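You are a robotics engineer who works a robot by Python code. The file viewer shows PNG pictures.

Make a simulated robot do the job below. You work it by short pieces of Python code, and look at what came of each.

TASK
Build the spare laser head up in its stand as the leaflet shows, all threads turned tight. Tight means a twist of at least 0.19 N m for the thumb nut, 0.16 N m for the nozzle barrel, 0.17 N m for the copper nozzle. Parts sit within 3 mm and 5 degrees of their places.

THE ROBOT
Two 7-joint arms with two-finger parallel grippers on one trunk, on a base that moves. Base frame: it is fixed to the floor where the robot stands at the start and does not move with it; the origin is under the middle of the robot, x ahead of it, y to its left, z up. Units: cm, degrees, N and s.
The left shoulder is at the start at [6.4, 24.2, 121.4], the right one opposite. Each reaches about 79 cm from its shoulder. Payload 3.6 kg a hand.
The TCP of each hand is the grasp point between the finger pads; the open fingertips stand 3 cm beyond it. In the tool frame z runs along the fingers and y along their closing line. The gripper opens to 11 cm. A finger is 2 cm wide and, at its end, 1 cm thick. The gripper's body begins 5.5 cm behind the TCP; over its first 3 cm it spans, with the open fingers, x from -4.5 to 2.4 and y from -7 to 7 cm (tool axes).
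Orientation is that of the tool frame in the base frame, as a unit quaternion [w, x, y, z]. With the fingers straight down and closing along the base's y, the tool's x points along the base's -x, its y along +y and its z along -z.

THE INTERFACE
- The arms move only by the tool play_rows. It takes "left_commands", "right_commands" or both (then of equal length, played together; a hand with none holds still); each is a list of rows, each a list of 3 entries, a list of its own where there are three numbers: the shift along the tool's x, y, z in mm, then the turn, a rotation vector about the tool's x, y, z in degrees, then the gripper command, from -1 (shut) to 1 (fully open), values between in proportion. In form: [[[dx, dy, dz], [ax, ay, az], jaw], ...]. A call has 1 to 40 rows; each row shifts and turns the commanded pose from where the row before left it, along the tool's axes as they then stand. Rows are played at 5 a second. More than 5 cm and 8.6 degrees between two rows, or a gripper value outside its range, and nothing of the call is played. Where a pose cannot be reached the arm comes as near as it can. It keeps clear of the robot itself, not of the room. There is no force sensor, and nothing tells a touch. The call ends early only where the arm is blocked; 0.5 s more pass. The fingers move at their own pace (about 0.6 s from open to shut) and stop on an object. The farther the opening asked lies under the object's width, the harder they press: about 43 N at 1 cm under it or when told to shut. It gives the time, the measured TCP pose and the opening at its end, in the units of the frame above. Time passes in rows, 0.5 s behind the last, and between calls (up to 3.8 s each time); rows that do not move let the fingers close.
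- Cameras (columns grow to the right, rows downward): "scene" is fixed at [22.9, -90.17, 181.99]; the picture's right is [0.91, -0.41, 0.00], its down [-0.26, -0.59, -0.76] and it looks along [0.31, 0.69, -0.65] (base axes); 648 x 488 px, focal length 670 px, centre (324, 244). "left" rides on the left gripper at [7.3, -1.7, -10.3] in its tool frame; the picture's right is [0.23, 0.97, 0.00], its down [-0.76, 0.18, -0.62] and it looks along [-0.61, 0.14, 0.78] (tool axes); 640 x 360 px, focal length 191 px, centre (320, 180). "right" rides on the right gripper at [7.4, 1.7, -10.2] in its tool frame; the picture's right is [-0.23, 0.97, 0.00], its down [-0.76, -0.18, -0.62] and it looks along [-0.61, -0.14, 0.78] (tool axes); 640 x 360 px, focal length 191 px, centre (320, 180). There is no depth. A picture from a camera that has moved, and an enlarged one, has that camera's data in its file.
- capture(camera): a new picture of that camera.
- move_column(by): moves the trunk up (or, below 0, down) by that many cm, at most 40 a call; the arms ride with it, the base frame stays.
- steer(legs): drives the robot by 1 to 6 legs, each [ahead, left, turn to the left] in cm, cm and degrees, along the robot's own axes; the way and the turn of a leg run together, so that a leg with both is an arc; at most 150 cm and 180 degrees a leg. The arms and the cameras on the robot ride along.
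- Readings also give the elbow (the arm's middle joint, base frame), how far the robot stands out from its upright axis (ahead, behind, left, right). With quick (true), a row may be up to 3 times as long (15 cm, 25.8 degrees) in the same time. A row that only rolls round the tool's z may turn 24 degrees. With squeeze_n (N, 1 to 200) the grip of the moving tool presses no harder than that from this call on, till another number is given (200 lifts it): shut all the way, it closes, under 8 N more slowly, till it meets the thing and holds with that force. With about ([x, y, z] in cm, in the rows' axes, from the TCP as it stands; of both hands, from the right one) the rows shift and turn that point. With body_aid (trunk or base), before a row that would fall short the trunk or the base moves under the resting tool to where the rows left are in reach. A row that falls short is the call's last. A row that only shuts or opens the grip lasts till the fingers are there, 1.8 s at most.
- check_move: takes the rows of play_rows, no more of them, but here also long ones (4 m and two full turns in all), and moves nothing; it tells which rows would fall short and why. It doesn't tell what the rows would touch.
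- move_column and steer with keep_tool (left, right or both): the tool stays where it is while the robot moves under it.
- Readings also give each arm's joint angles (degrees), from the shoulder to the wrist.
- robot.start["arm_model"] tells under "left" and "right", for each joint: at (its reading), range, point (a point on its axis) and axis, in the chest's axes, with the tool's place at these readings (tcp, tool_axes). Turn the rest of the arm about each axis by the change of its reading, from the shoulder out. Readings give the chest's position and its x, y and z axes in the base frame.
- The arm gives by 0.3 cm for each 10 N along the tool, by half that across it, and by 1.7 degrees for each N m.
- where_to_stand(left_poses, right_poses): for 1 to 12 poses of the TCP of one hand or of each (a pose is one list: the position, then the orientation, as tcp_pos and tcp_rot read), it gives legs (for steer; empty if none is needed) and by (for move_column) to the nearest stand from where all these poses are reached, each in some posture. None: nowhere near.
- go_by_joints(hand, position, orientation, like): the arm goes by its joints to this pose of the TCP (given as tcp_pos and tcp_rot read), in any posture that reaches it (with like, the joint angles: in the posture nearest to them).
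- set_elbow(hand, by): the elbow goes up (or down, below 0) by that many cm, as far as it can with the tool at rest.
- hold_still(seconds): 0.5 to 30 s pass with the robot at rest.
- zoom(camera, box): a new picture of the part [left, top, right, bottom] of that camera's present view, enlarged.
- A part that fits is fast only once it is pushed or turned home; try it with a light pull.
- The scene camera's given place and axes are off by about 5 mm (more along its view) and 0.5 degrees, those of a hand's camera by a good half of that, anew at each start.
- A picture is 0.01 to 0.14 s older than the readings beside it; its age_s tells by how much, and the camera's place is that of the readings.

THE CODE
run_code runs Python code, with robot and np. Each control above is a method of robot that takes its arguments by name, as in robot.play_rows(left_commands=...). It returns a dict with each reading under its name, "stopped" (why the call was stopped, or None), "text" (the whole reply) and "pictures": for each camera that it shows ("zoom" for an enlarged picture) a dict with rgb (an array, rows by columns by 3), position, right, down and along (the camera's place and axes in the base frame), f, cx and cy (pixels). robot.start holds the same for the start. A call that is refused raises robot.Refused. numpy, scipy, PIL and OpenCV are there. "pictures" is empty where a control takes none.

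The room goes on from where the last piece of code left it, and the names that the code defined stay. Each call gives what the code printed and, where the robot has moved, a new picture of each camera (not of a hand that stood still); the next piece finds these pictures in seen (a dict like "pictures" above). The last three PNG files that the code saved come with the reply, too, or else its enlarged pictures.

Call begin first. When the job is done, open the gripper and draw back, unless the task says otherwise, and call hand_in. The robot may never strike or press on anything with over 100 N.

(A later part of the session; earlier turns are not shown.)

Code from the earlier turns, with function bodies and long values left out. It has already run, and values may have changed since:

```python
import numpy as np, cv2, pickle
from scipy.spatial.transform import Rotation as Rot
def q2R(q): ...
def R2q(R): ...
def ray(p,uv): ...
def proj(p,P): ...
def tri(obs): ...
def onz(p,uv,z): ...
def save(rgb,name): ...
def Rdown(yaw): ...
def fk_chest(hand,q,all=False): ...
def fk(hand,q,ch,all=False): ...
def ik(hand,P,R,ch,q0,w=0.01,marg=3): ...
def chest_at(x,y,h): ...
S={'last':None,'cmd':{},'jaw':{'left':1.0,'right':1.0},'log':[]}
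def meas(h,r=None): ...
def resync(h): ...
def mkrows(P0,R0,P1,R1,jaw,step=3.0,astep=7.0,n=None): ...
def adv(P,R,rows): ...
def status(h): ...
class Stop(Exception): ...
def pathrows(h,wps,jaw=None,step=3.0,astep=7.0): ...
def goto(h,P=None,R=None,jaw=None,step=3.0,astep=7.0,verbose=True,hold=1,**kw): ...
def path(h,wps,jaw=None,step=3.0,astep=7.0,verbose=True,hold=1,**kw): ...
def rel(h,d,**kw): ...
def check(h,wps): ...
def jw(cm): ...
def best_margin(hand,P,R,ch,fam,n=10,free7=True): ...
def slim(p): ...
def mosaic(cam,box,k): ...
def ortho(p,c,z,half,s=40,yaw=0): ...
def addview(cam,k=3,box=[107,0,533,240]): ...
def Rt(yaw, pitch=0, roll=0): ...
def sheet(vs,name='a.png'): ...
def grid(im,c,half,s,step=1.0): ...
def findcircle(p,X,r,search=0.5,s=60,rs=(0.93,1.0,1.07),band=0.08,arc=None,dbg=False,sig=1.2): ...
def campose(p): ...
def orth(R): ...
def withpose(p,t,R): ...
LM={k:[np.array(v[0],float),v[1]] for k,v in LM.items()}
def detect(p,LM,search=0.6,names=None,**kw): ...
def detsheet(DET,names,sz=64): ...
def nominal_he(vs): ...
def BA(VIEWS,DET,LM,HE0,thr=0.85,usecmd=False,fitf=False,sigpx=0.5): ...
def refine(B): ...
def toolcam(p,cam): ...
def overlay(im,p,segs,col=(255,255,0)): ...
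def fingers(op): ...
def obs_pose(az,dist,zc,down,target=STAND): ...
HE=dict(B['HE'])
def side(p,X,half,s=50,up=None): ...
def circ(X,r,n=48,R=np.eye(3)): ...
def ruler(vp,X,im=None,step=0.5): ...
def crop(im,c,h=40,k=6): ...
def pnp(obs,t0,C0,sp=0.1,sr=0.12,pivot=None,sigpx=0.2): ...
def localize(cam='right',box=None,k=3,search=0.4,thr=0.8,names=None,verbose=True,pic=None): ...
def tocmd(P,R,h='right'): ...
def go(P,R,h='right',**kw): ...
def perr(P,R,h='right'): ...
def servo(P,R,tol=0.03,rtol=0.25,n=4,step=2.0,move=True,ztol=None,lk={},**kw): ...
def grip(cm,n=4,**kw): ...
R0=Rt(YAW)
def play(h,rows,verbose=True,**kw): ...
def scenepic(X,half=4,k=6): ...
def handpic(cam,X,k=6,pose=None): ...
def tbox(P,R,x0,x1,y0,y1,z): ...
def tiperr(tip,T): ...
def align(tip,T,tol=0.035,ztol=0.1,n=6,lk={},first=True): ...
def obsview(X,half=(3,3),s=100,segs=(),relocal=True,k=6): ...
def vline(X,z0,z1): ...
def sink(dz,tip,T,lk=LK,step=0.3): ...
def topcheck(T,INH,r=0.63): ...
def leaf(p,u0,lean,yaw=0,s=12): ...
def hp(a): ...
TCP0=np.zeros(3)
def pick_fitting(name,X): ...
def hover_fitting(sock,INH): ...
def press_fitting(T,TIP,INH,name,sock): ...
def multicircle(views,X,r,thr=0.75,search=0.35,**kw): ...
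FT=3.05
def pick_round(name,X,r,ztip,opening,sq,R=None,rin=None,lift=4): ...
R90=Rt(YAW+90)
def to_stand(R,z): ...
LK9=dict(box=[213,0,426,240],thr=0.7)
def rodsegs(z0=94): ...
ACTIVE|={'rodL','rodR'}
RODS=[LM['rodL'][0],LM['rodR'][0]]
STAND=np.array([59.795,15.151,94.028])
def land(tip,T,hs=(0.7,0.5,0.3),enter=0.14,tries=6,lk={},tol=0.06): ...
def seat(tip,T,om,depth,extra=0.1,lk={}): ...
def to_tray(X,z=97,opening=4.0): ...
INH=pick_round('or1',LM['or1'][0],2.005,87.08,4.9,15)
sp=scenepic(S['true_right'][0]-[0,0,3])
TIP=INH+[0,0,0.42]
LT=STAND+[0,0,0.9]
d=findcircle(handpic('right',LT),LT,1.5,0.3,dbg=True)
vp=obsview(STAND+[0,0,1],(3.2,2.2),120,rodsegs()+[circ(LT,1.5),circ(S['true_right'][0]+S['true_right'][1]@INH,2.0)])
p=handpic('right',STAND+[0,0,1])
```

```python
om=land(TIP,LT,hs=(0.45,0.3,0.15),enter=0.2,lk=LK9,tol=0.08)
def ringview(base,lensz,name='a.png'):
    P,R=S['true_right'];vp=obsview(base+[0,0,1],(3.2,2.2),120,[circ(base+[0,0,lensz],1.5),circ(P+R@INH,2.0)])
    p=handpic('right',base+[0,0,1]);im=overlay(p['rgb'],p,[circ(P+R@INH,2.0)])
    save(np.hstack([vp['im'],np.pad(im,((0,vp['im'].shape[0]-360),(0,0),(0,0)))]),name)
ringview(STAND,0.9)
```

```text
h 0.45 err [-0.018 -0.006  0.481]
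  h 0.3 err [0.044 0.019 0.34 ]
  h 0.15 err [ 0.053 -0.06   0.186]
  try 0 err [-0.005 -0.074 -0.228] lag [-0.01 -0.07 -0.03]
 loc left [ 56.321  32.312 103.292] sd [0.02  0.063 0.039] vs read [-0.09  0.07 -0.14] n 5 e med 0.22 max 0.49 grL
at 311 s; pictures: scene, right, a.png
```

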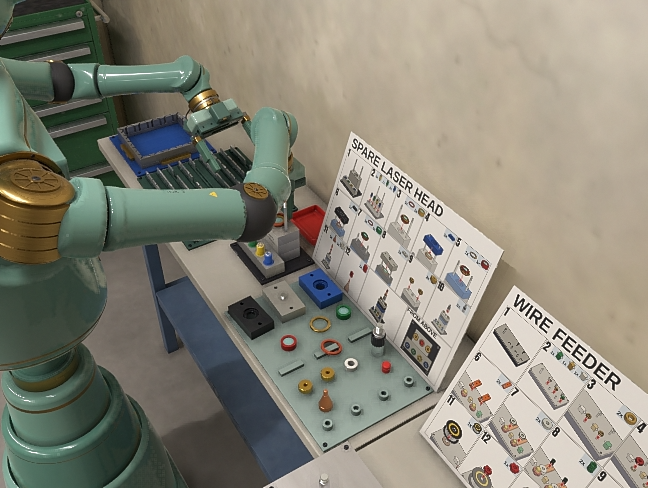

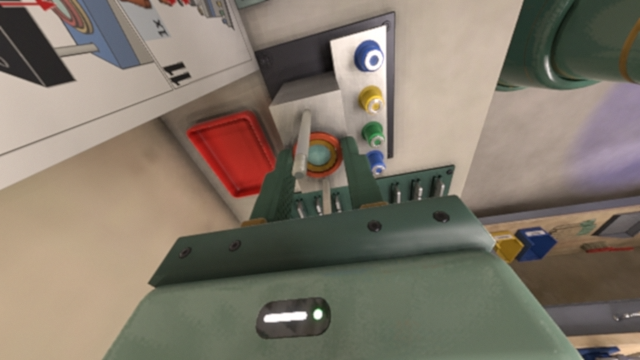

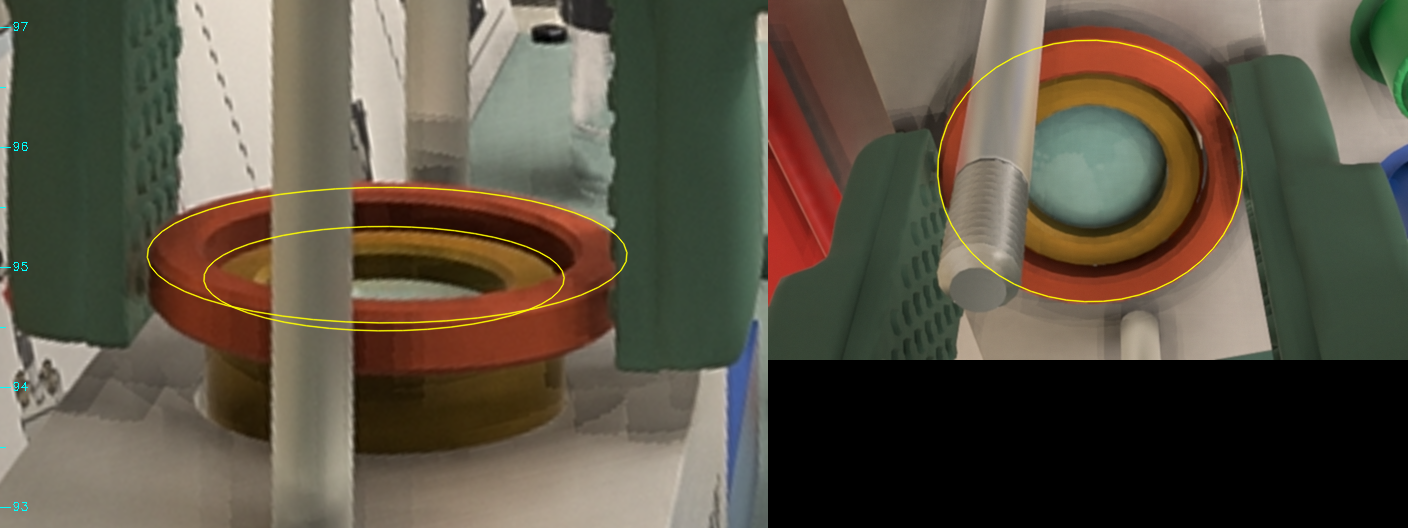

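```python
seat(TIP,LT,om,0.7,0.16,lk=LK9)
ringview(STAND,0.9,'a.png')
grip(4.9,5);rel('right',[0,0,2],step=0.7,verbose=False,hold=2);localize(**LK9)
vp=obsview(STAND+[0,0,1],(3.2,2.2),120,[circ(STAND+[0,0,0.43],2.0)]);save(vp['im'],'b.png')
rel('right',[0,0,108-S['true_right'][0][2]],step=2)
```

```text
seat 0.6 err [-0.033  0.057 -0.561] lag [-0.03  0.06  0.04]
  seat 0.86 err [-0.065  0.024 -0.699] lag [-0.07  0.02  0.16]
 loc left [ 56.288  32.27  103.318] sd [0.023 0.062 0.04 ] vs read [-0.08  0.05 -0.13] n 4 e med 0.18 max 0.76 grL
right t=314.6 pos=[59.83 15.1  97.11] d=[ 0.133 -0.206  0.257] drot=[ 0.   -0.   -0.04] open=4.93 q=[72, 8, -80, 66, 101, -106, 2]
 loc right [59.838 15.145 99.145] sd [0.014 0.013 0.025] vs read [0.07 0.06 0.02] n 3 e med 0.24 max 0.76 t_Y
 loc left [ 56.317  32.267 103.31 ] sd [0.023 0.063 0.041] vs read [-0.09  0.04 -0.13] n 4 e med 0.28 max 0.93 grL
right t=317.2 pos=[ 59.65  15.09 107.79] d=[-0.047 -0.216  0.081] drot=[ 0.09 -0.08 -0.04] open=4.92 q=[84, 11, -79, 73, 117, -117, 12]
at 317 s; pictures: scene, right, a.png, b.png
```

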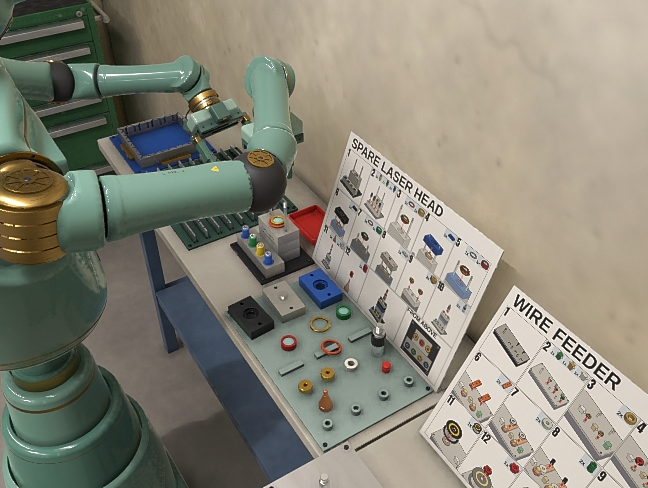

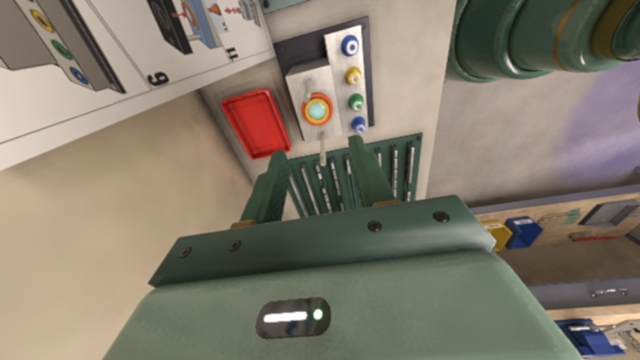

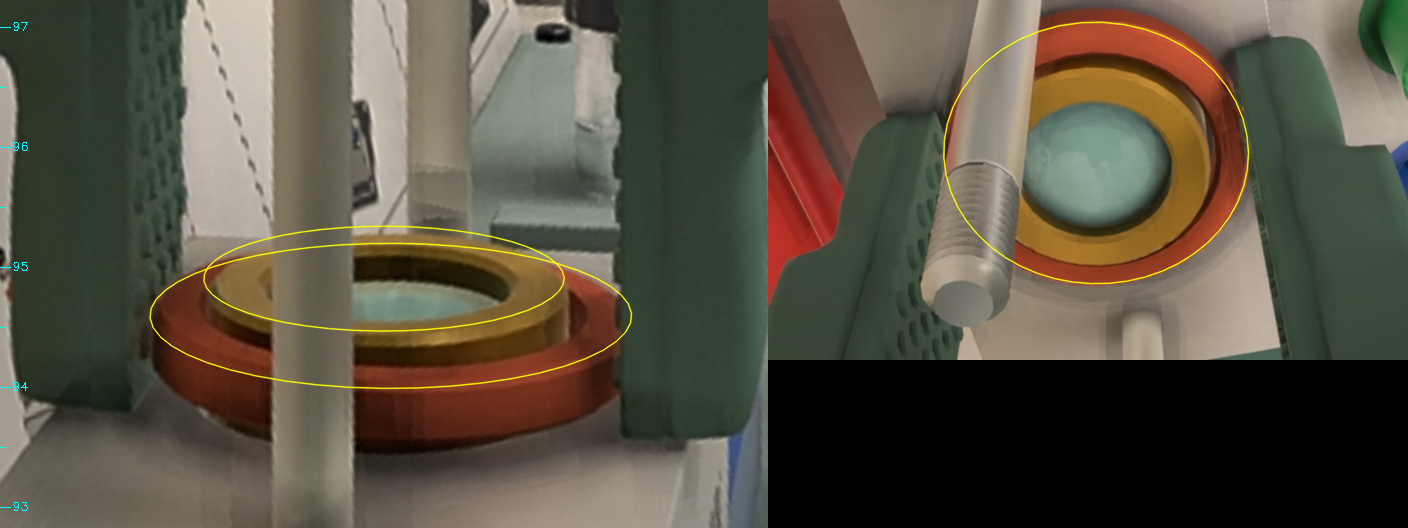

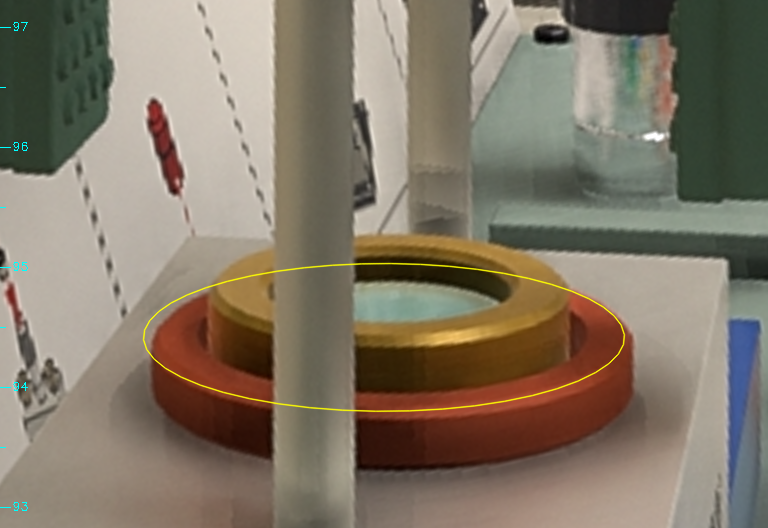

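```python
def pick_block(pre,sq=35):
    A,Bq=LM[pre+'L'][0].copy(),LM[pre+'R'][0].copy();C=(A+Bq)/2
    yaw=np.degrees(np.arctan2(Bq[0]-A[0],A[1]-Bq[1]));R=Rt(yaw);Z=87.2+FT
    c=S['cmd']['right'][0]
    path('right',[([56,4,108],None),([55,0,105],R),([min(C[0],60),C[1],99],R),([C[0],C[1],94],R)],jaw=jw(9.5),hold=3)
    localize();align(TCP0,[C[0],C[1],92.8],tol=0.1,first=False,ztol=0.3)
    p=S['pic_right'];print([(k,(p['det'][k]['C']-LM[k][0]).round(2)) for k in (pre+'L',pre+'R') if k in p['det']])
    rel('right',[0,0,-(S['true_right'][0][2]-Z-0.1)],step=0.7,hold=3,verbose=False)
    align(TCP0,[C[0],C[1],Z],tol=0.07,n=4,ztol=0.1)
    ACTIVE.discard(pre+'L');ACTIVE.discard(pre+'R')
    grip(None,7,squeeze_n=sq);P,Rr=localize()
    def holes(Xs):
        o=[]
        for X in Xs:
            d=findcircle(handpic('right',X),X,0.35,0.3);o.append(S['true_right'][1].T@(d['C']-S['true_right'][0]));print('  hole',o[-1],d['r'],d['inl'])
        return o
    H=holes([A,Bq])
    rel('right',[0,0,1.5],step=0.5,hold=0,verbose=False);rel('right',[0,0,2.5],hold=2)
    P,Rr=localize();H=holes([P+Rr@h for h in H])
    save(handpic('right',P+Rr@(H[0]+H[1])/2,k=3.5)['rgb'],'a.png')
    return H
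H=pick_block('bl')
```

```text
right t=322.3 pos=[62.27 -1.11 94.18] d=[-0.223 -0.436  0.18 ] drot=[-0.12  0.11  0.21] open=9.45 q=[74, 32, -89, 78, 103, -92, 77]
 loc right [62.293 -1.093 94.167] sd [0.008 0.007 0.008] vs read [ 0.02  0.02 -0.01] n 6 e med 0.21 max 2.43 t_B2
  tip err [-0.2   -0.418  1.367]
  tip err [ 0.152  0.234 -0.086]
  tip err [0.055 0.054 0.013]
[('blL', array([ 0.02, -0.03,  0.  ])), ('blR', array([ 0.03, -0.01,  0.  ]))]
 loc right [62.536 -0.582 90.418] sd [0.005 0.004 0.007] vs read [-0.07  0.09  0.05] n 4 e med 0.12 max 0.20 brass
  tip err [0.044 0.093 0.168]
  tip err [-0.002 -0.072  0.006]
right t=329.4 pos=[62.38 -0.81 90.31] d=[-0.116 -0.227  0.221] drot=[-0.12  0.11  0.21] open=8.55 q=[70, 30, -89, 73, 99, -88, 73]
 loc right [62.453 -0.729 90.281] sd [0.007 0.031 0.075] vs read [ 0.07  0.08 -0.03] n 1 e med 0.01 max 0.01 grR
  hole [-0.018  3.302  1.656] 0.372253916839465 1.0
  hole [-0.002 -3.342  1.672] 0.369082000670883 1.0
right t=331.1 pos=[62.53 -0.82 94.2 ] d=[ 0.034 -0.237  0.111] drot=[-0.12  0.11  0.21] open=8.55 q=[74, 32, -89, 77, 103, -93, 76]
 loc right [62.585 -0.707 94.212] sd [0.007 0.01  0.011] vs read [0.06 0.11 0.01] n 4 e med 0.31 max 0.52 grL
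  hole [-0.016  3.301  1.656] 0.3721130696814311 1.0
  hole [ 0.002 -3.342  1.672] 0.3704279701544604 1.0
at 331 s; pictures: scene, right, a.png
```

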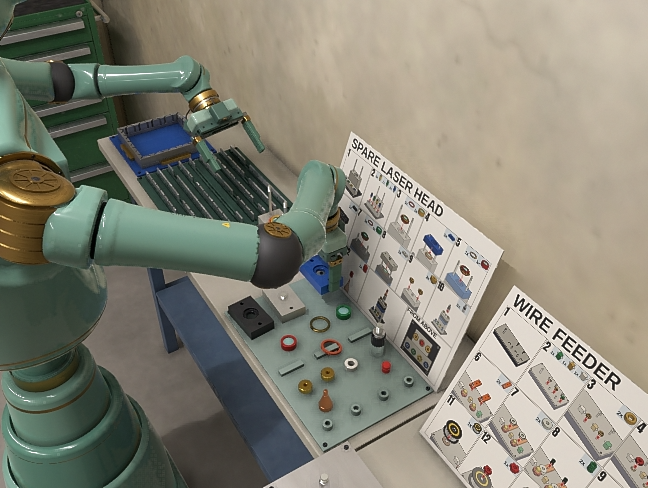

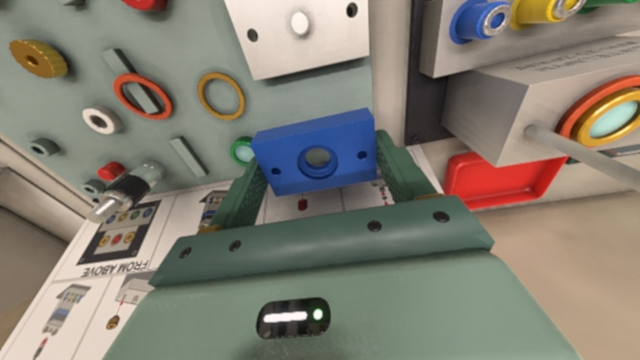

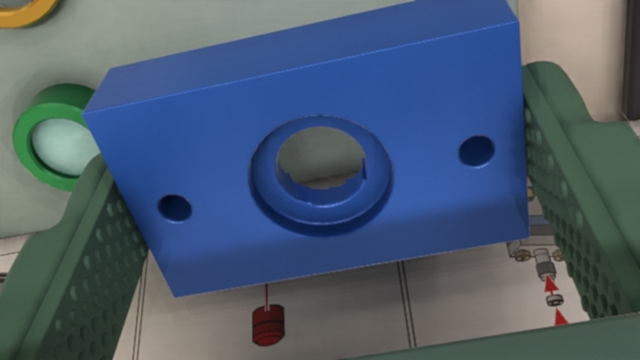

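```python
def block_frame(H):
    c=HE['right'][0];k=6.618/np.linalg.norm(H[0]-H[1]);H=[c+(h-c)*k for h in H]
    M=(H[0]+H[1])/2;dv=H[0]-H[1];ang=np.degrees(np.arctan2(dv[0],dv[1]));print('block centre',M,'yaw in hand',ang)
    return M,ang
RC=(RODS[0]+RODS[1])/2;RYAW=np.degrees(np.arctan2(RODS[1][0]-RODS[0][0],RODS[0][1]-RODS[1][1]));print(RC,RYAW)
LKB=dict(box=[107,0,533,240],thr=0.7)
def hover_block(H):
    M,ang=block_frame(H);TIP=M+[0,0,2.3];R=Rt(RYAW-ang);c=S['cmd']['right'][0]
    path('right',[([min(c[0],60),c[1],100],None),([min(c[0],58),c[1],108],R),([RC[0],RC[1],108],R)],hold=3)
    P,Rr=localize(**LKB);a=perr(P,R)[1];print('rot err',a)
    if np.abs(a).max()>0.2:
        goto('right',None,Rot.from_rotvec(np.radians(-a*0.7)).as_matrix()@R,hold=3,verbose=False);P,Rr=localize(**LKB);print('rot err',perr(P,R)[1])
    align(TIP,RC+[0,0,0.7],tol=0.05,ztol=0.2,n=4,first=False,lk=LKB)
    return TIP,M,ang
def blockview(M,ang,zc=102.5,name='a.png'):
    P,R=S['true_right'];Rb=R@Rot.from_euler('z',-ang,degrees=True).as_matrix();Cb=P+R@M
    segs=[tbox(Cb,Rb,-2.6,2.6,-4.28,4.28,z) for z in (0,2.3)]+[circ(Cb+Rb@[0,s_*3.309,0],0.35) for s_ in(1,-1)]
    vp=obsview(np.r_[RC[:2],zc],(5,2.6),90,segs+rodsegs(),k=5);save(vp['im'],name)
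    print('holes vs rods',[(Cb+Rb@[0,s_*3.309,2.3]-Rd).round(3) for s_,Rd in zip((1,-1),RODS)])
TIP,M,ang=hover_block(H)
blockview(M,ang);save(S['pic_right']['rgb'],'b.png')
```

```text
[ 59.797  15.151 101.63 ] 7.973382944639096
block centre [ 0.021 -0.014  1.62 ] yaw in hand -0.15435767095965192
right t=334.3 pos=[ 60.    14.76 108.31] d=[ 0.203 -0.391  0.31 ] drot=[-0.12  0.11  0.02] open=8.55 q=[92, 12, -91, 73, 122, -107, 97]
 loc right [ 59.867  14.913 108.379] sd [0.02  0.017 0.024] vs read [-0.13  0.15  0.07] n 9 e med 0.14 max 22.23 rodL
rot err [-0.141  0.125 -0.037]
  tip err [ 0.043 -0.264  2.129]
  tip err [ 0.024  0.041 -0.045]
 loc left [ 56.327  32.298 103.303] sd [0.021 0.062 0.038] vs read [-0.09  0.06 -0.13] n 5 e med 0.33 max 0.70 grL
holes vs rods [array([0.027, 0.041, 0.641]), array([0.021, 0.041, 0.67 ])]
at 336 s; pictures: scene, right, a.png, b.png
```

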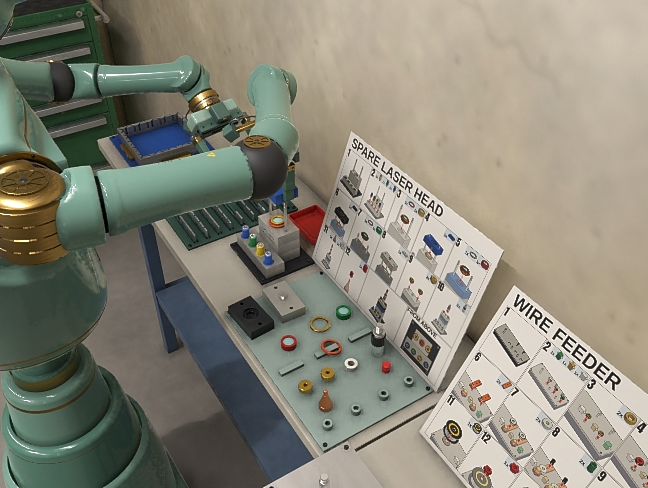

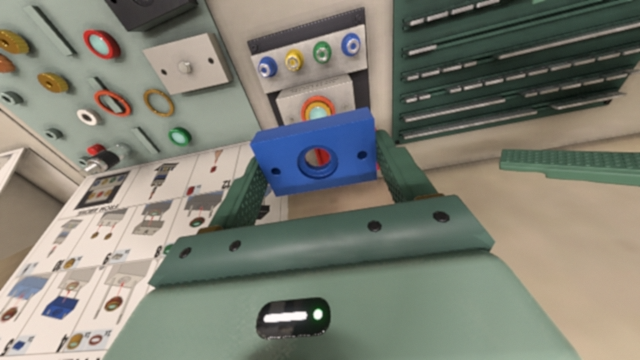

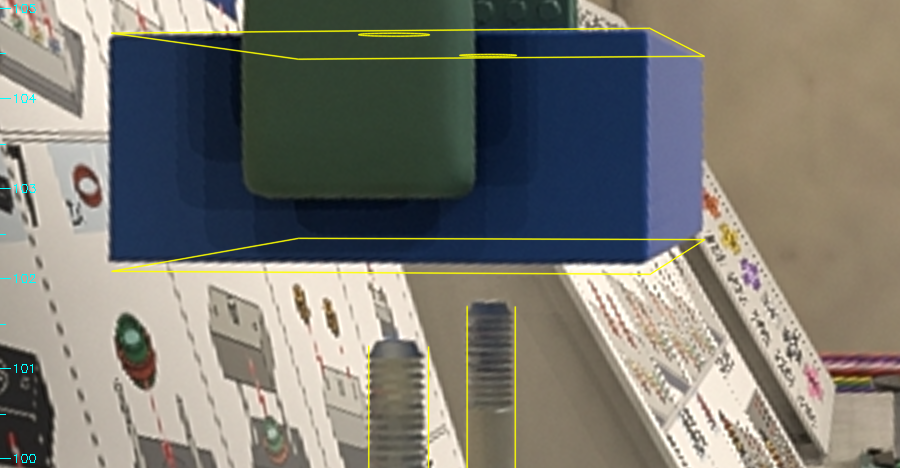

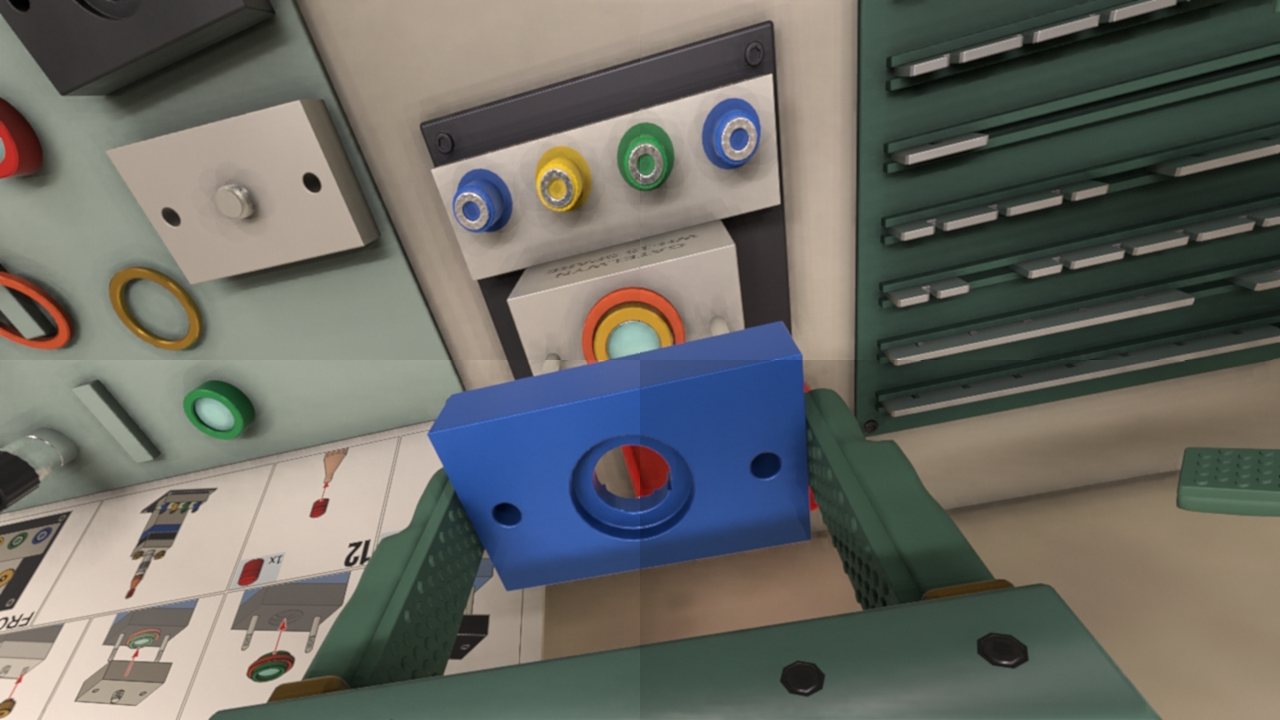

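```python
MAT=86.42
TIP=M+[0,0,2.2]
ACTIVE-={'rodL','rodR'}
om=land(TIP,RC,hs=(0.5,0.3),enter=0.25,lk=LKB,tol=0.07)
def slide(TIP,om,zs):
    for z in zs:
        T=np.r_[RC[:2],z];goto('right',T-om,hold=2,verbose=False,step=0.4);localize(verbose=False,**LKB);P,R=S['true_right']
        lag=P+R@TIP-S['cmd']['right'][0]-om
        print('  z',z,'err',tiperr(TIP,T),'lag',lag.round(2),'rot',perr(P,Rt(RYAW-ang))[1].round(2))
        if lag[2]>0.35: raise Stop('held up')
slide(TIP,om,[100.8,99.8])
blockview(M,ang,101)
```

```text
h 0.5 err [-0.029 -0.007  0.554]
  h 0.3 err [-0.061  0.067  0.326]
  try 0 err [-0.086 -0.004 -0.383] lag [-0.09 -0.   -0.13]
  z 100.8 err [-0.055  0.07  -0.071] lag [-0.05  0.07 -0.07] rot [-0.13  0.08 -0.03]
  z 99.8 err [0.024 0.09  0.489] lag [0.02 0.09 0.49] rot [-0.13 -0.1  -0.07]
Traceback (most recent call last):
  File "code63", line 12, in <module>
    slide(TIP,om,[100.8,99.8])
    ~~~~~^^^^^^^^^^^^^^^^^^^^^
  File "code63", line 11, in slide
    if lag[2]>0.35: raise Stop('held up')
                    ^^^^^^^^^^^^^^^^^^^^^
Stop: held up
at 341 s; pictures: scene, right, 980_zoom.png, 981_zoom.png, 982_zoom.png
```

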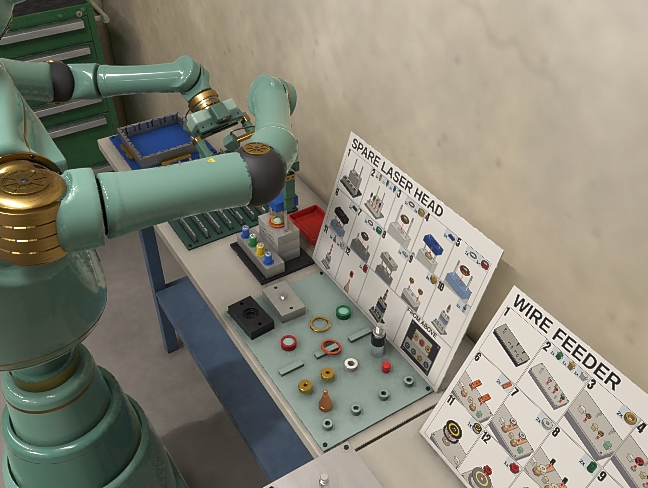

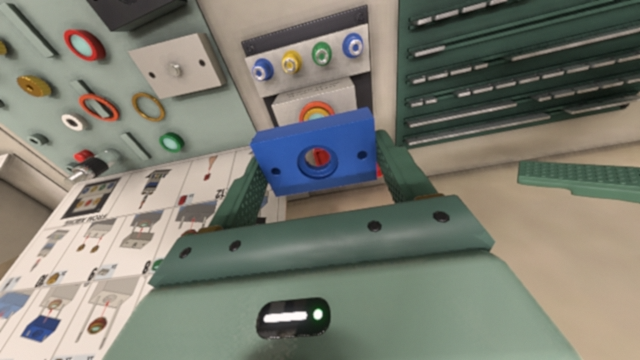

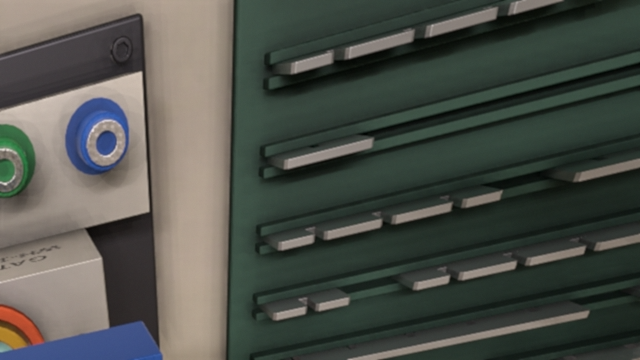

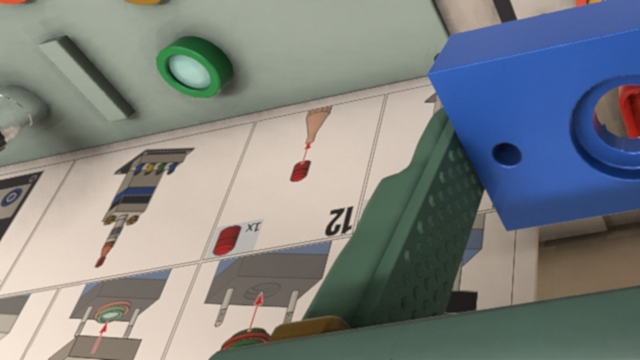

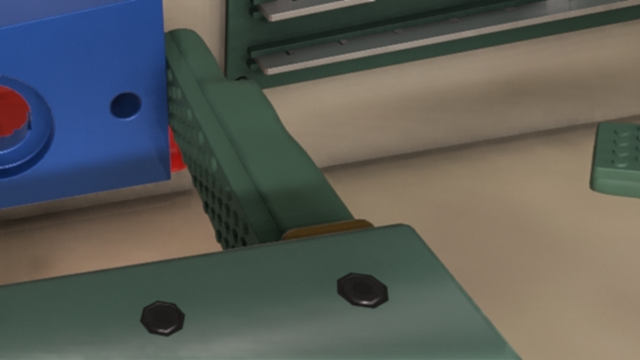

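```python
rel('right',[0,0,0.6],hold=3);localize(**LKB);print(tiperr(TIP,RC))
blockview(M,ang,101)
P,R=S['true_right']
for h in H:
    X=P+R@h;d=findcircle(handpic('right',X),X,0.35,0.3);print(R.T@(d['C']-P)-h)
save(handpic('right',P+R@M,k=4)['rgb'],'b.png')
```

```text
right t=341.7 pos=[ 59.87  15.18 104.11] d=[ 0.107 -0.18   0.27 ] drot=[-0.24  0.1   0.13] open=8.55 q=[87, 10, -92, 71, 117, -103, 95]
 loc right [ 59.799  15.262 104.156] sd [0.017 0.011 0.022] vs read [-0.07  0.08  0.05] n 7 e med 0.13 max 0.79 t_Y
[-0.024  0.079 -1.294]
 loc left [ 56.356  32.275 103.328] sd [0.023 0.062 0.041] vs read [-0.08  0.05 -0.11] n 4 e med 0.19 max 1.02 grL
holes vs rods [array([-0.023,  0.079, -1.411]), array([-0.026,  0.078, -1.377])]
[0.004 0.001 0.   ]
[ 0.003 -0.002  0.   ]
at 342 s; pictures: scene, a.png, b.png
```

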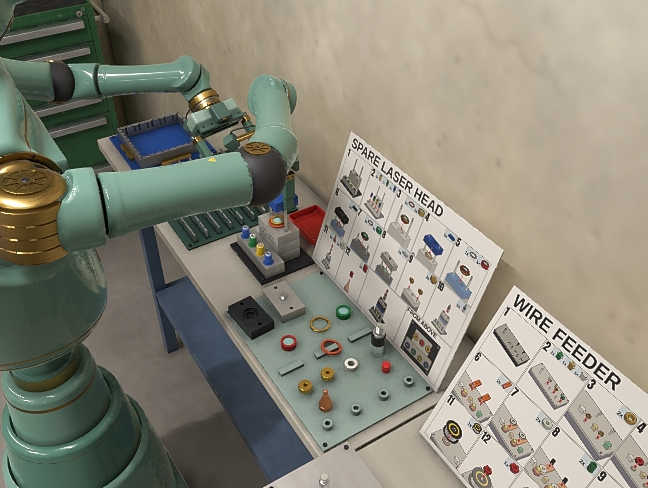

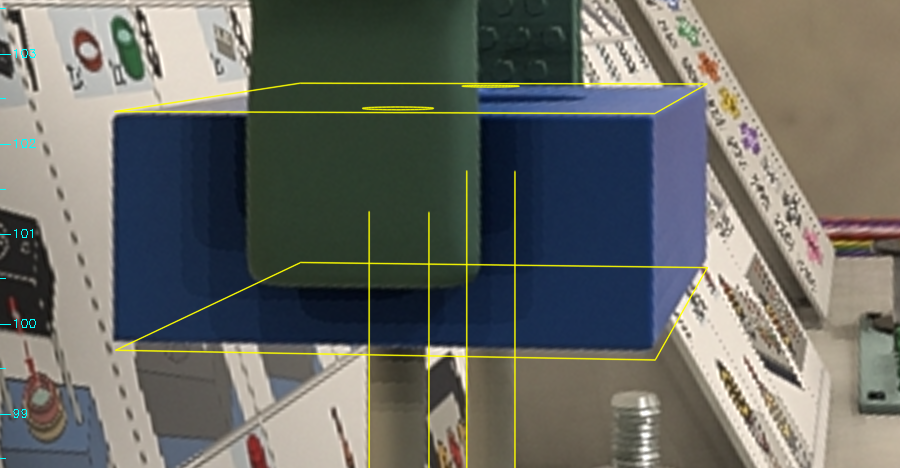

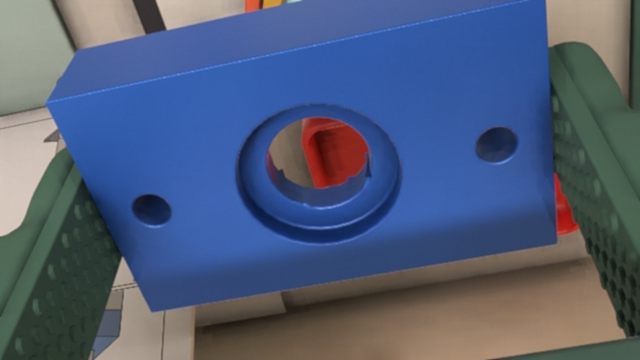

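```python
om=om+[-0.02,0.09,0]
slide(TIP,om,[100.45,100.15,99.8,99.3])
```

```text
z 100.45 err [-0.01   0.017 -0.003] lag [-0.01  0.02 -0.  ] rot [-0.12  0.1  -0.03]
  z 100.15 err [ 0.012 -0.008 -0.001] lag [ 0.01 -0.01 -0.  ] rot [-0.16  0.15 -0.05]
  z 99.8 err [-0.024 -0.004 -0.052] lag [-0.02 -0.   -0.05] rot [-0.13  0.11 -0.07]
  z 99.3 err [-0.043  0.012 -0.11 ] lag [-0.04  0.01 -0.11] rot [-0.16  0.1  -0.04]
at 345 s; pictures: scene, right, 1013_zoom.png, 1014_zoom.png, 1015_zoom.png
```

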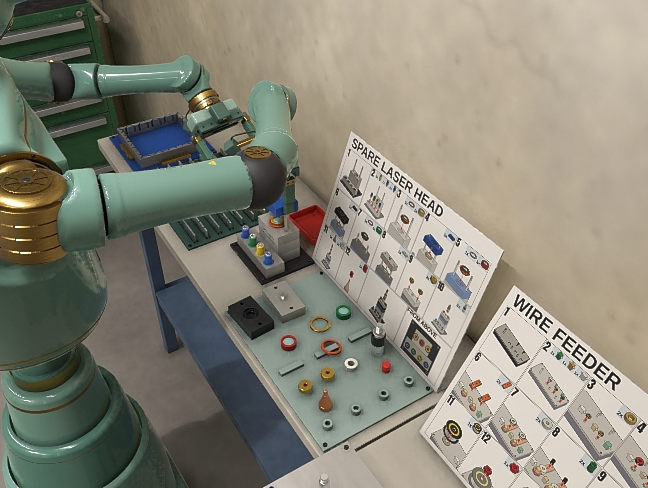

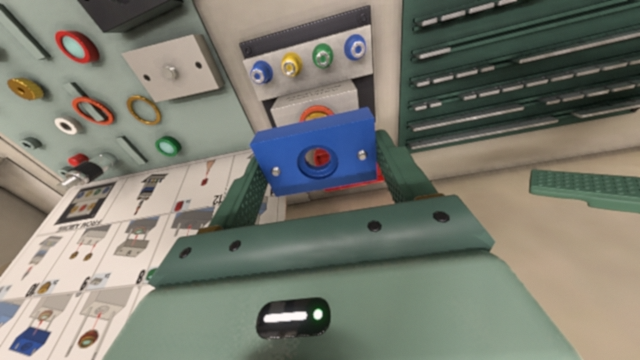

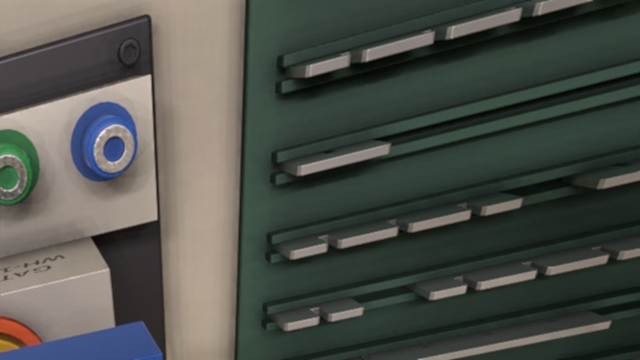

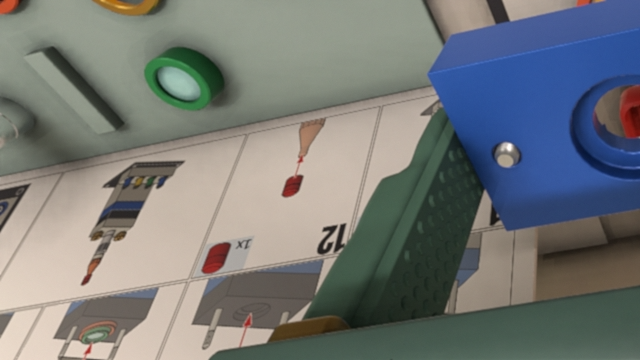

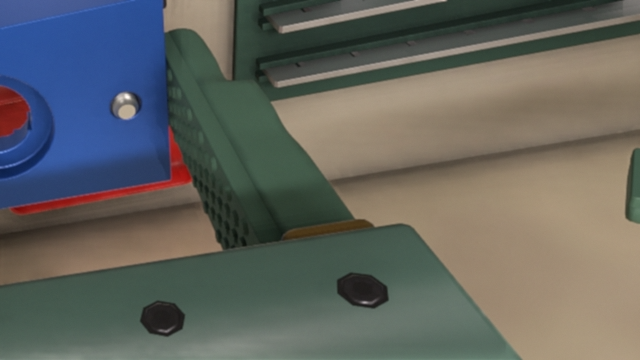

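```python
def slide(TIP,om,zs,lim=0.3):
    om=om.copy()
    for z in zs:
        T=np.r_[RC[:2],z];goto('right',T-om,hold=2,verbose=False,step=0.4);localize(verbose=False,**LKB);P,R=S['true_right']
        lag=P+R@TIP-S['cmd']['right'][0]-om
        print('  z',z,'err',tiperr(TIP,T),'lag',lag.round(2),'rot',perr(P,Rt(RYAW-ang))[1].round(2))
        om[:2]+=0.5*lag[:2]
        if lag[2]>lim: print('held up');break
    return om
om=slide(TIP,om,[98.3,97.3,96.3,95.3,94.9,94.6,94.35,94.15,93.95])
blockview(M,ang,95.5)
```

```text
z 98.3 err [-0.054 -0.063 -0.028] lag [-0.05 -0.06 -0.03] rot [-0.05  0.04 -0.04]
  z 97.3 err [ 0.06  -0.019 -0.091] lag [ 0.06 -0.02 -0.09] rot [-0.18  0.17 -0.02]
  z 96.3 err [-0.04  -0.059 -0.025] lag [-0.04 -0.06 -0.02] rot [-0.17  0.09 -0.02]
  z 95.3 err [-0.004  0.002 -0.046] lag [-0.    0.   -0.05] rot [-0.18  0.12 -0.04]
  z 94.9 err [ 0.027  0.037 -0.017] lag [ 0.03  0.04 -0.02] rot [-0.17  0.11 -0.11]
  z 94.6 err [-0.065  0.029  0.016] lag [-0.07  0.03  0.02] rot [-0.13  0.09 -0.05]
  z 94.35 err [ 0.001 -0.032 -0.088] lag [ 0.   -0.03 -0.09] rot [-0.2   0.19 -0.09]
  z 94.15 err [ 0.043  0.005 -0.01 ] lag [ 0.04  0.01 -0.01] rot [-0.14  0.18 -0.03]
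  z 93.95 err [-0.006 -0.01   0.061] lag [-0.01 -0.01  0.06] rot [-0.17  0.11 -0.04]
 loc left [ 56.317  32.274 103.308] sd [0.023 0.063 0.041] vs read [-0.07  0.04 -0.13] n 4 e med 0.17 max 0.85 grL
holes vs rods [array([-0.004, -0.01 , -7.733]), array([-0.008, -0.011, -7.705])]
at 353 s; pictures: scene, right, a.png
```

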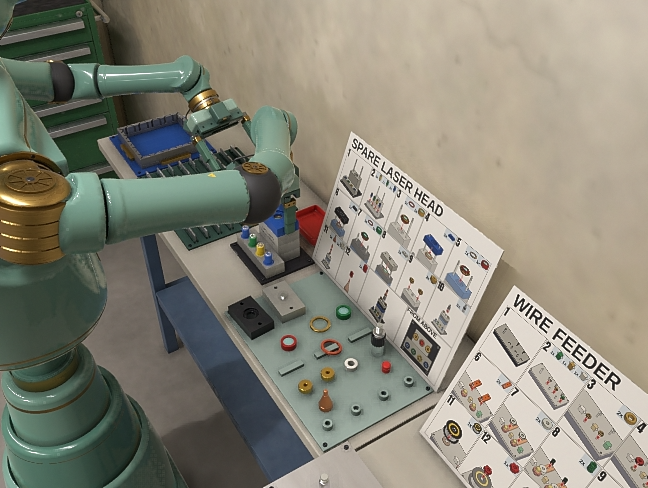

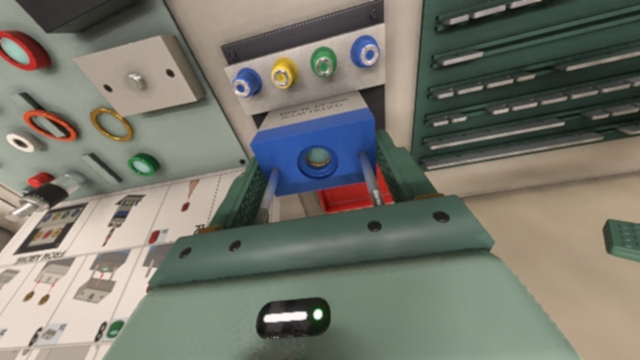

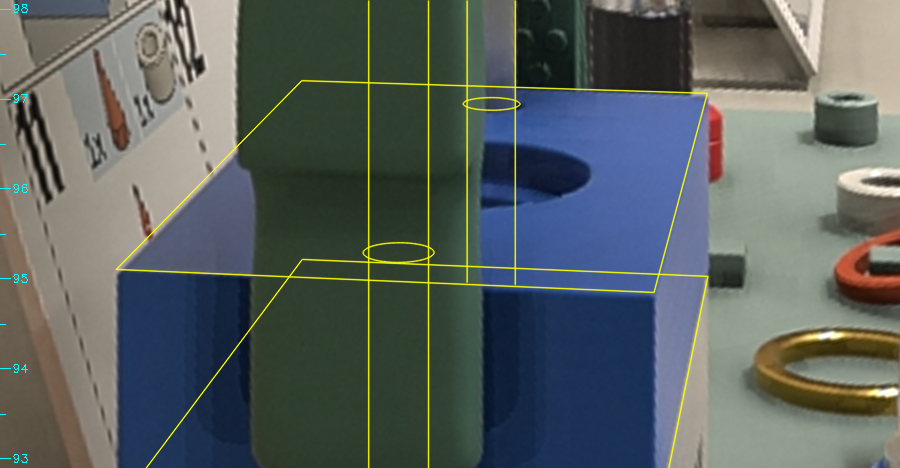

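```python
def release_block(TIP,zb):
    T=np.r_[RC[:2],zb]
    sink(0.3,TIP,T,lk=LKB);sink(-0.35,TIP,T,lk=LKB)
    grip(9.8,5);rel('right',[0,0,3],step=1,verbose=False,hold=0);rel('right',[0,0,105.5-S['true_right'][0][2]-3],step=2,hold=3,verbose=False)
    ACTIVE.update({'rodL','rodR'});localize(**LKB)
    Z=np.r_[RC[:2],zb+2.2];p=handpic('right',Z);save(p['rgb'],'a.png')
    d=findcircle(p,Z,1.545,0.3)
    vp=obsview(np.r_[RC[:2],zb+0.3],(5,3),90,[circ(Z,1.545)],k=5);save(vp['im'],'b.png')
    rel('right',[0,0,2.5],verbose=False)
    if d: print('seat',d['C']-Z,d['r'],d['inl']);return d['C']
SEAT=release_block(TIP,94.028)
```

```text
sink 0.3 tip [ 0.054  0.061 -0.02 ] lag [ 0.077 -0.077  0.738] open 8.55
  sink -0.35 tip [ 0.025 -0.003 -0.021] lag [ 0.049 -0.143  0.387] open 8.55
right t=356.2 pos=[59.81 14.98 97.52] d=[ 0.011 -0.339  0.08 ] drot=[-0.12  0.11  0.01] open=9.86 q=[80, 9, -93, 66, 109, -97, 90]
 loc right [ 59.805  15.192 105.398] sd [0.017 0.009 0.021] vs read [-0.03  0.16  0.03] n 8 e med 0.25 max 0.58 t_Y
 loc left [ 56.323  32.294 103.299] sd [0.02  0.062 0.038] vs read [-0.09  0.06 -0.13] n 5 e med 0.21 max 0.62 grL
seat [ 0.015 -0.013  0.   ] 1.5567810536456104 1.0
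at 360 s; pictures: scene, right, a.png, b.png
```

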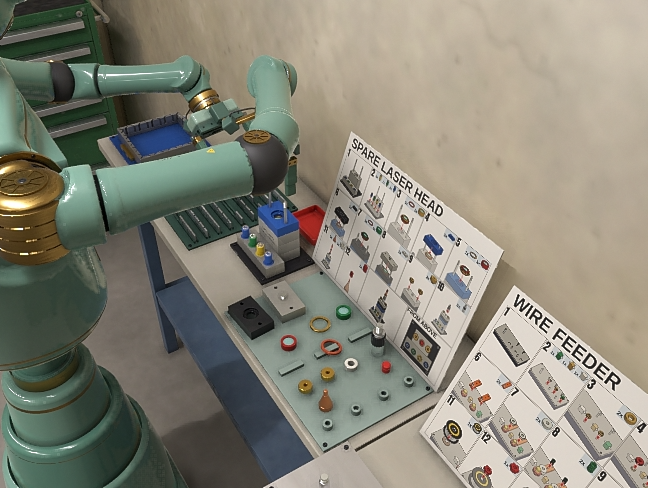

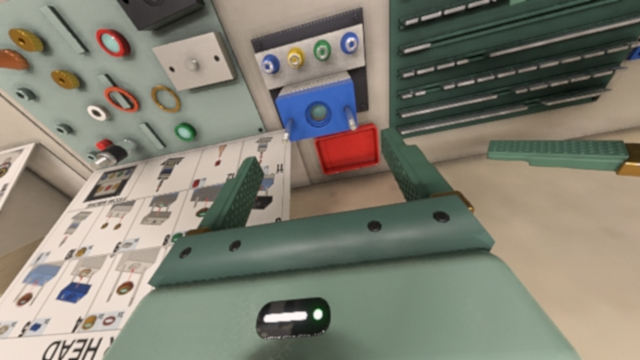

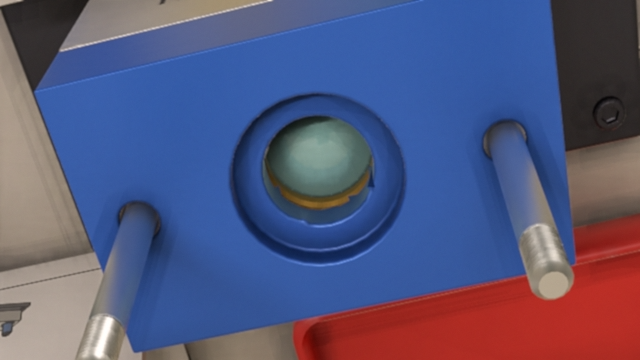

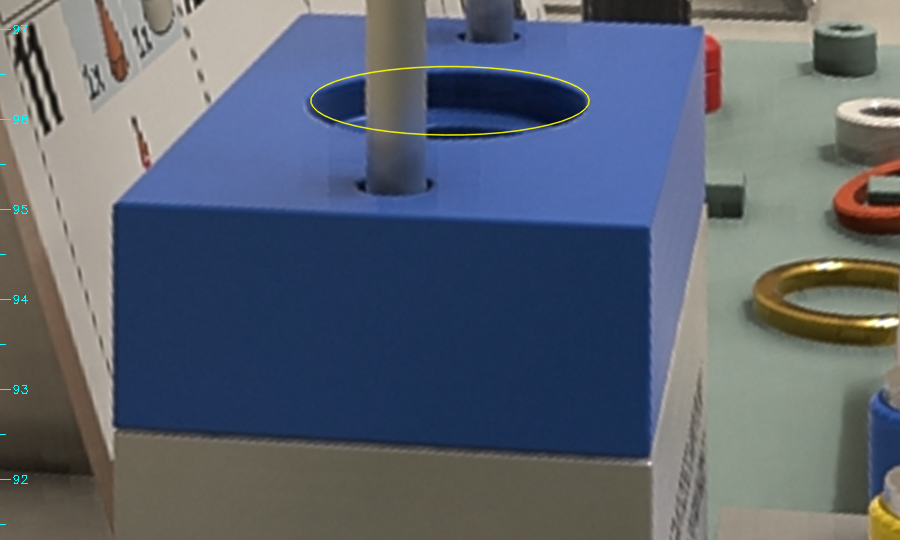

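```python
SEAT1=np.r_[(SEAT[:2]+RC[:2])/2,96.225]
to_tray(LM['rlens'][0],opening=4)
INH=pick_round('rlens',LM['rlens'][0],1.5,87.1,3.9,15)
TIP=INH+[0,0,1.31]
to_stand(R90,103.5)
localize(**LK9)
d=findcircle(handpic('right',SEAT1),SEAT1,1.55,0.25,dbg=True);print('seat',d['C']-SEAT1,d['r'],d['inl'])
align(TIP,SEAT1+[0,0,0.7],lk=LK9,tol=0.06,ztol=0.2,n=3,first=False)
def lensview(base,name='c.png'):
    P,R=S['true_right'];vp=obsview(base+[0,0,1],(3.2,2.2),120,[circ(base,1.545),circ(P+R@INH,1.5)]+rodsegs(base[2]))
    p=handpic('right',base+[0,0,1]);im=overlay(p['rgb'],p,[circ(P+R@INH,1.5)])
    save(np.hstack([vp['im'],np.pad(im,((0,vp['im'].shape[0]-360),(0,0),(0,0)))]),name)
lensview(SEAT1)
```

```text
right t=362.8 pos=[ 51.18 -11.99  97.46] d=[-0.069 -0.636  0.46 ] drot=[-0.12  0.11  0.23] open=4.06 q=[76, 61, -93, 115, 101, -92, 85]
 loc right [ 51.147 -11.882  97.316] sd [0.008 0.008 0.006] vs read [-0.03  0.11 -0.14] n 8 e med 0.15 max 0.43 rlens
 loc right [ 51.22  -11.194  92.399] sd [0.005 0.005 0.006] vs read [-0.01 -0.07  0.01] n 6 e med 0.09 max 0.19 bkR
found [ 51.248 -11.359  87.742] 1.49798192629102 1.0
  tip err [-0.028  0.165  0.249]
  tip err [0.1   0.141 0.016]
  tip err [ 0.061 -0.047 -0.032]
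 loc right [ 51.232 -11.438  90.293] sd [0.007 0.005 0.014] vs read [ 0.04 -0.01  0.  ] n 4 e med 0.14 max 0.21 grR
  tip err [-0.015 -0.08   0.143]
  tip err [0.06  0.007 0.002]
right t=370.7 pos=[ 51.39 -11.37  90.27] d=[ 0.097 -0.318  0.411] drot=[0.33 0.25 0.24] open=2.90 q=[67, 56, -94, 107, 90, -82, 81]
 loc right [ 51.305 -11.363  90.18 ] sd [0.007 0.005 0.015] vs read [-0.08  0.01 -0.09] n 4 e med 0.12 max 0.35 grR
in hand [ 0.041 -0.013  2.438] 1.5040432662267682 0.875
right t=372.5 pos=[ 51.47 -11.3   94.07] d=[ 0.177 -0.248  0.211] drot=[0.34 0.14 0.24] open=2.90 q=[71, 59, -93, 111, 96, -88, 83]
 loc right [ 51.359 -11.341  94.087] sd [0.006 0.007 0.005] vs read [-0.11 -0.04  0.02] n 7 e med 0.14 max 0.32 cer
in hand [ 0.043 -0.014  2.438] 1.501518566186507 0.8472222222222222
right t=378.2 pos=[ 60.06  15.01 108.24] d=[ 0.265 -0.141  0.24 ] drot=[ 0.06  0.25 -0.37] open=2.90 q=[87, 11, -84, 72, 120, -113, 10]
 loc right [ 59.996  14.948 108.315] sd [0.026 0.025 0.033] vs read [-0.06 -0.06  0.08] n 4 e med 0.19 max 0.84 t_Y
  tip err [ 0.201 -0.203  0.815]
  tip err [-0.016  0.021  0.054]
right t=380.4 pos=[ 59.68  15.19 103.4 ] d=[ 0.086 -0.164  0.269] drot=[-0.02  0.32  0.12] open=2.90 q=[82, 10, -84, 70, 113, -109, 6]
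 loc right [ 59.77   15.254 103.392] sd [0.007 0.018 0.016] vs read [ 0.09  0.06 -0.01] n 5 e med 0.16 max 0.73 t_B2
seat [ 0.005 -0.031  0.   ] 1.5394247671298331 0.5694444444444444
  tip err [-0.028  0.068  2.718]
  tip err [-0.078 -0.102  0.091]
  tip err [ 0.016  0.009 -0.071]
 loc left [ 56.334  32.285 103.325] sd [0.023 0.062 0.041] vs read [-0.08  0.06 -0.12] n 4 e med 0.16 max 1.04 grL
at 383 s; pictures: scene, right, a.png, b.png, c.png
```

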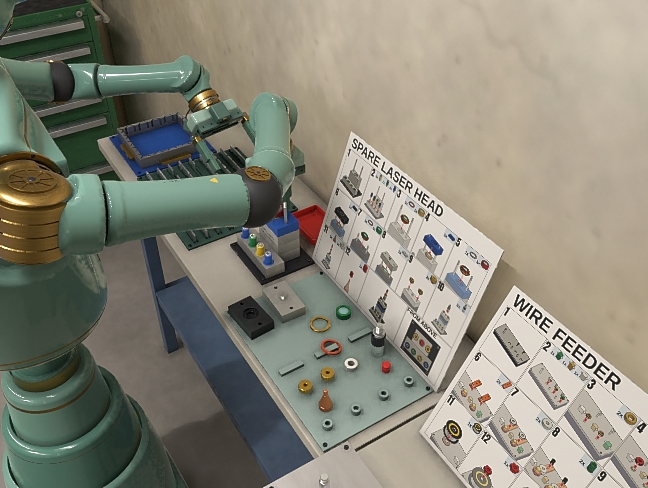

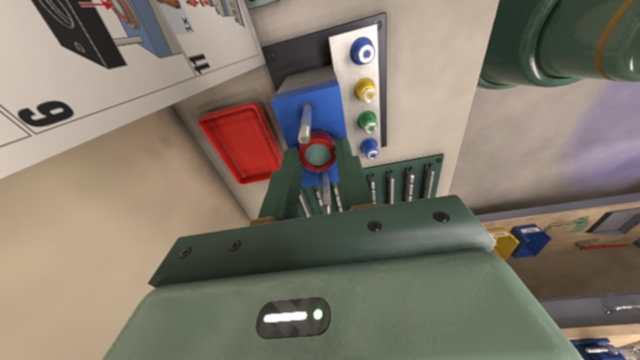

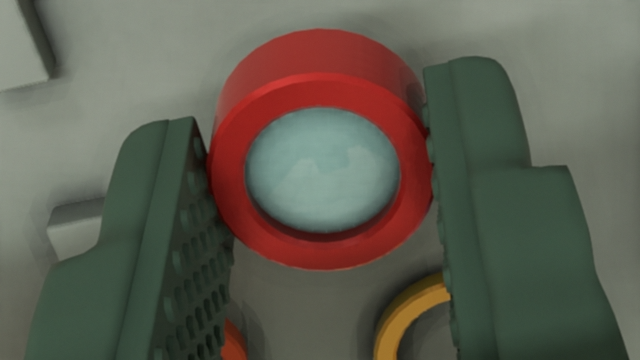

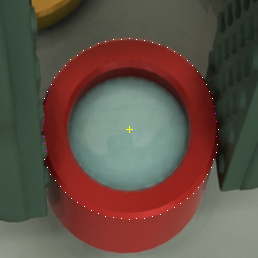

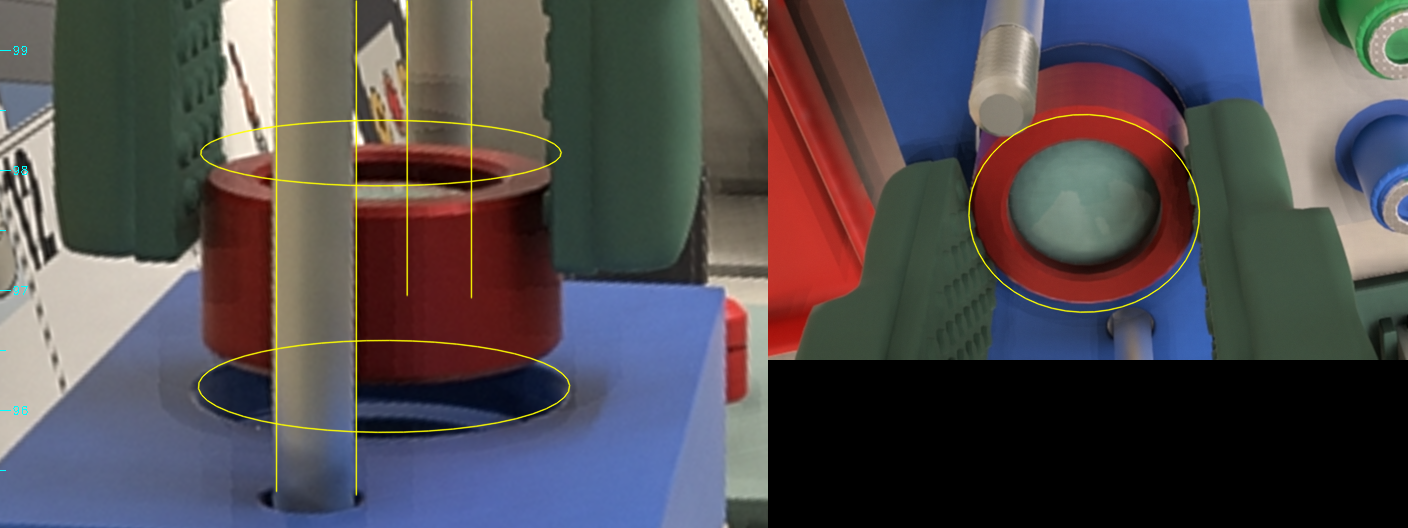

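```python
def inhand(INH,r,search=0.35,rtrue=None):
    P,R=S['true_right'];p=handpic('right',P+R@INH);X=P+R@INH
    d=findcircle(p,X,r,search,dbg=True,rs=(0.97,1.0,1.02));c=HE['right'][0];h=R.T@(d['C']-P);h2=c+(h-c)*(rtrue or r)/d['r']
    print('  in hand',h,'r %.3f inl %.2f'%(d['r'],d['inl']),'scaled',h2);return h,h2,d
h,h2,d=inhand(INH,1.5,rtrue=1.503);save(d['im'],'a.png');print(S['last']['right_opening'])
```

```text
in hand [0.182 0.021 2.438] r 1.474 inl 0.79 scaled [ 0.033 -0.016  2.691]
2.9
at 383 s; pictures: a.png
```

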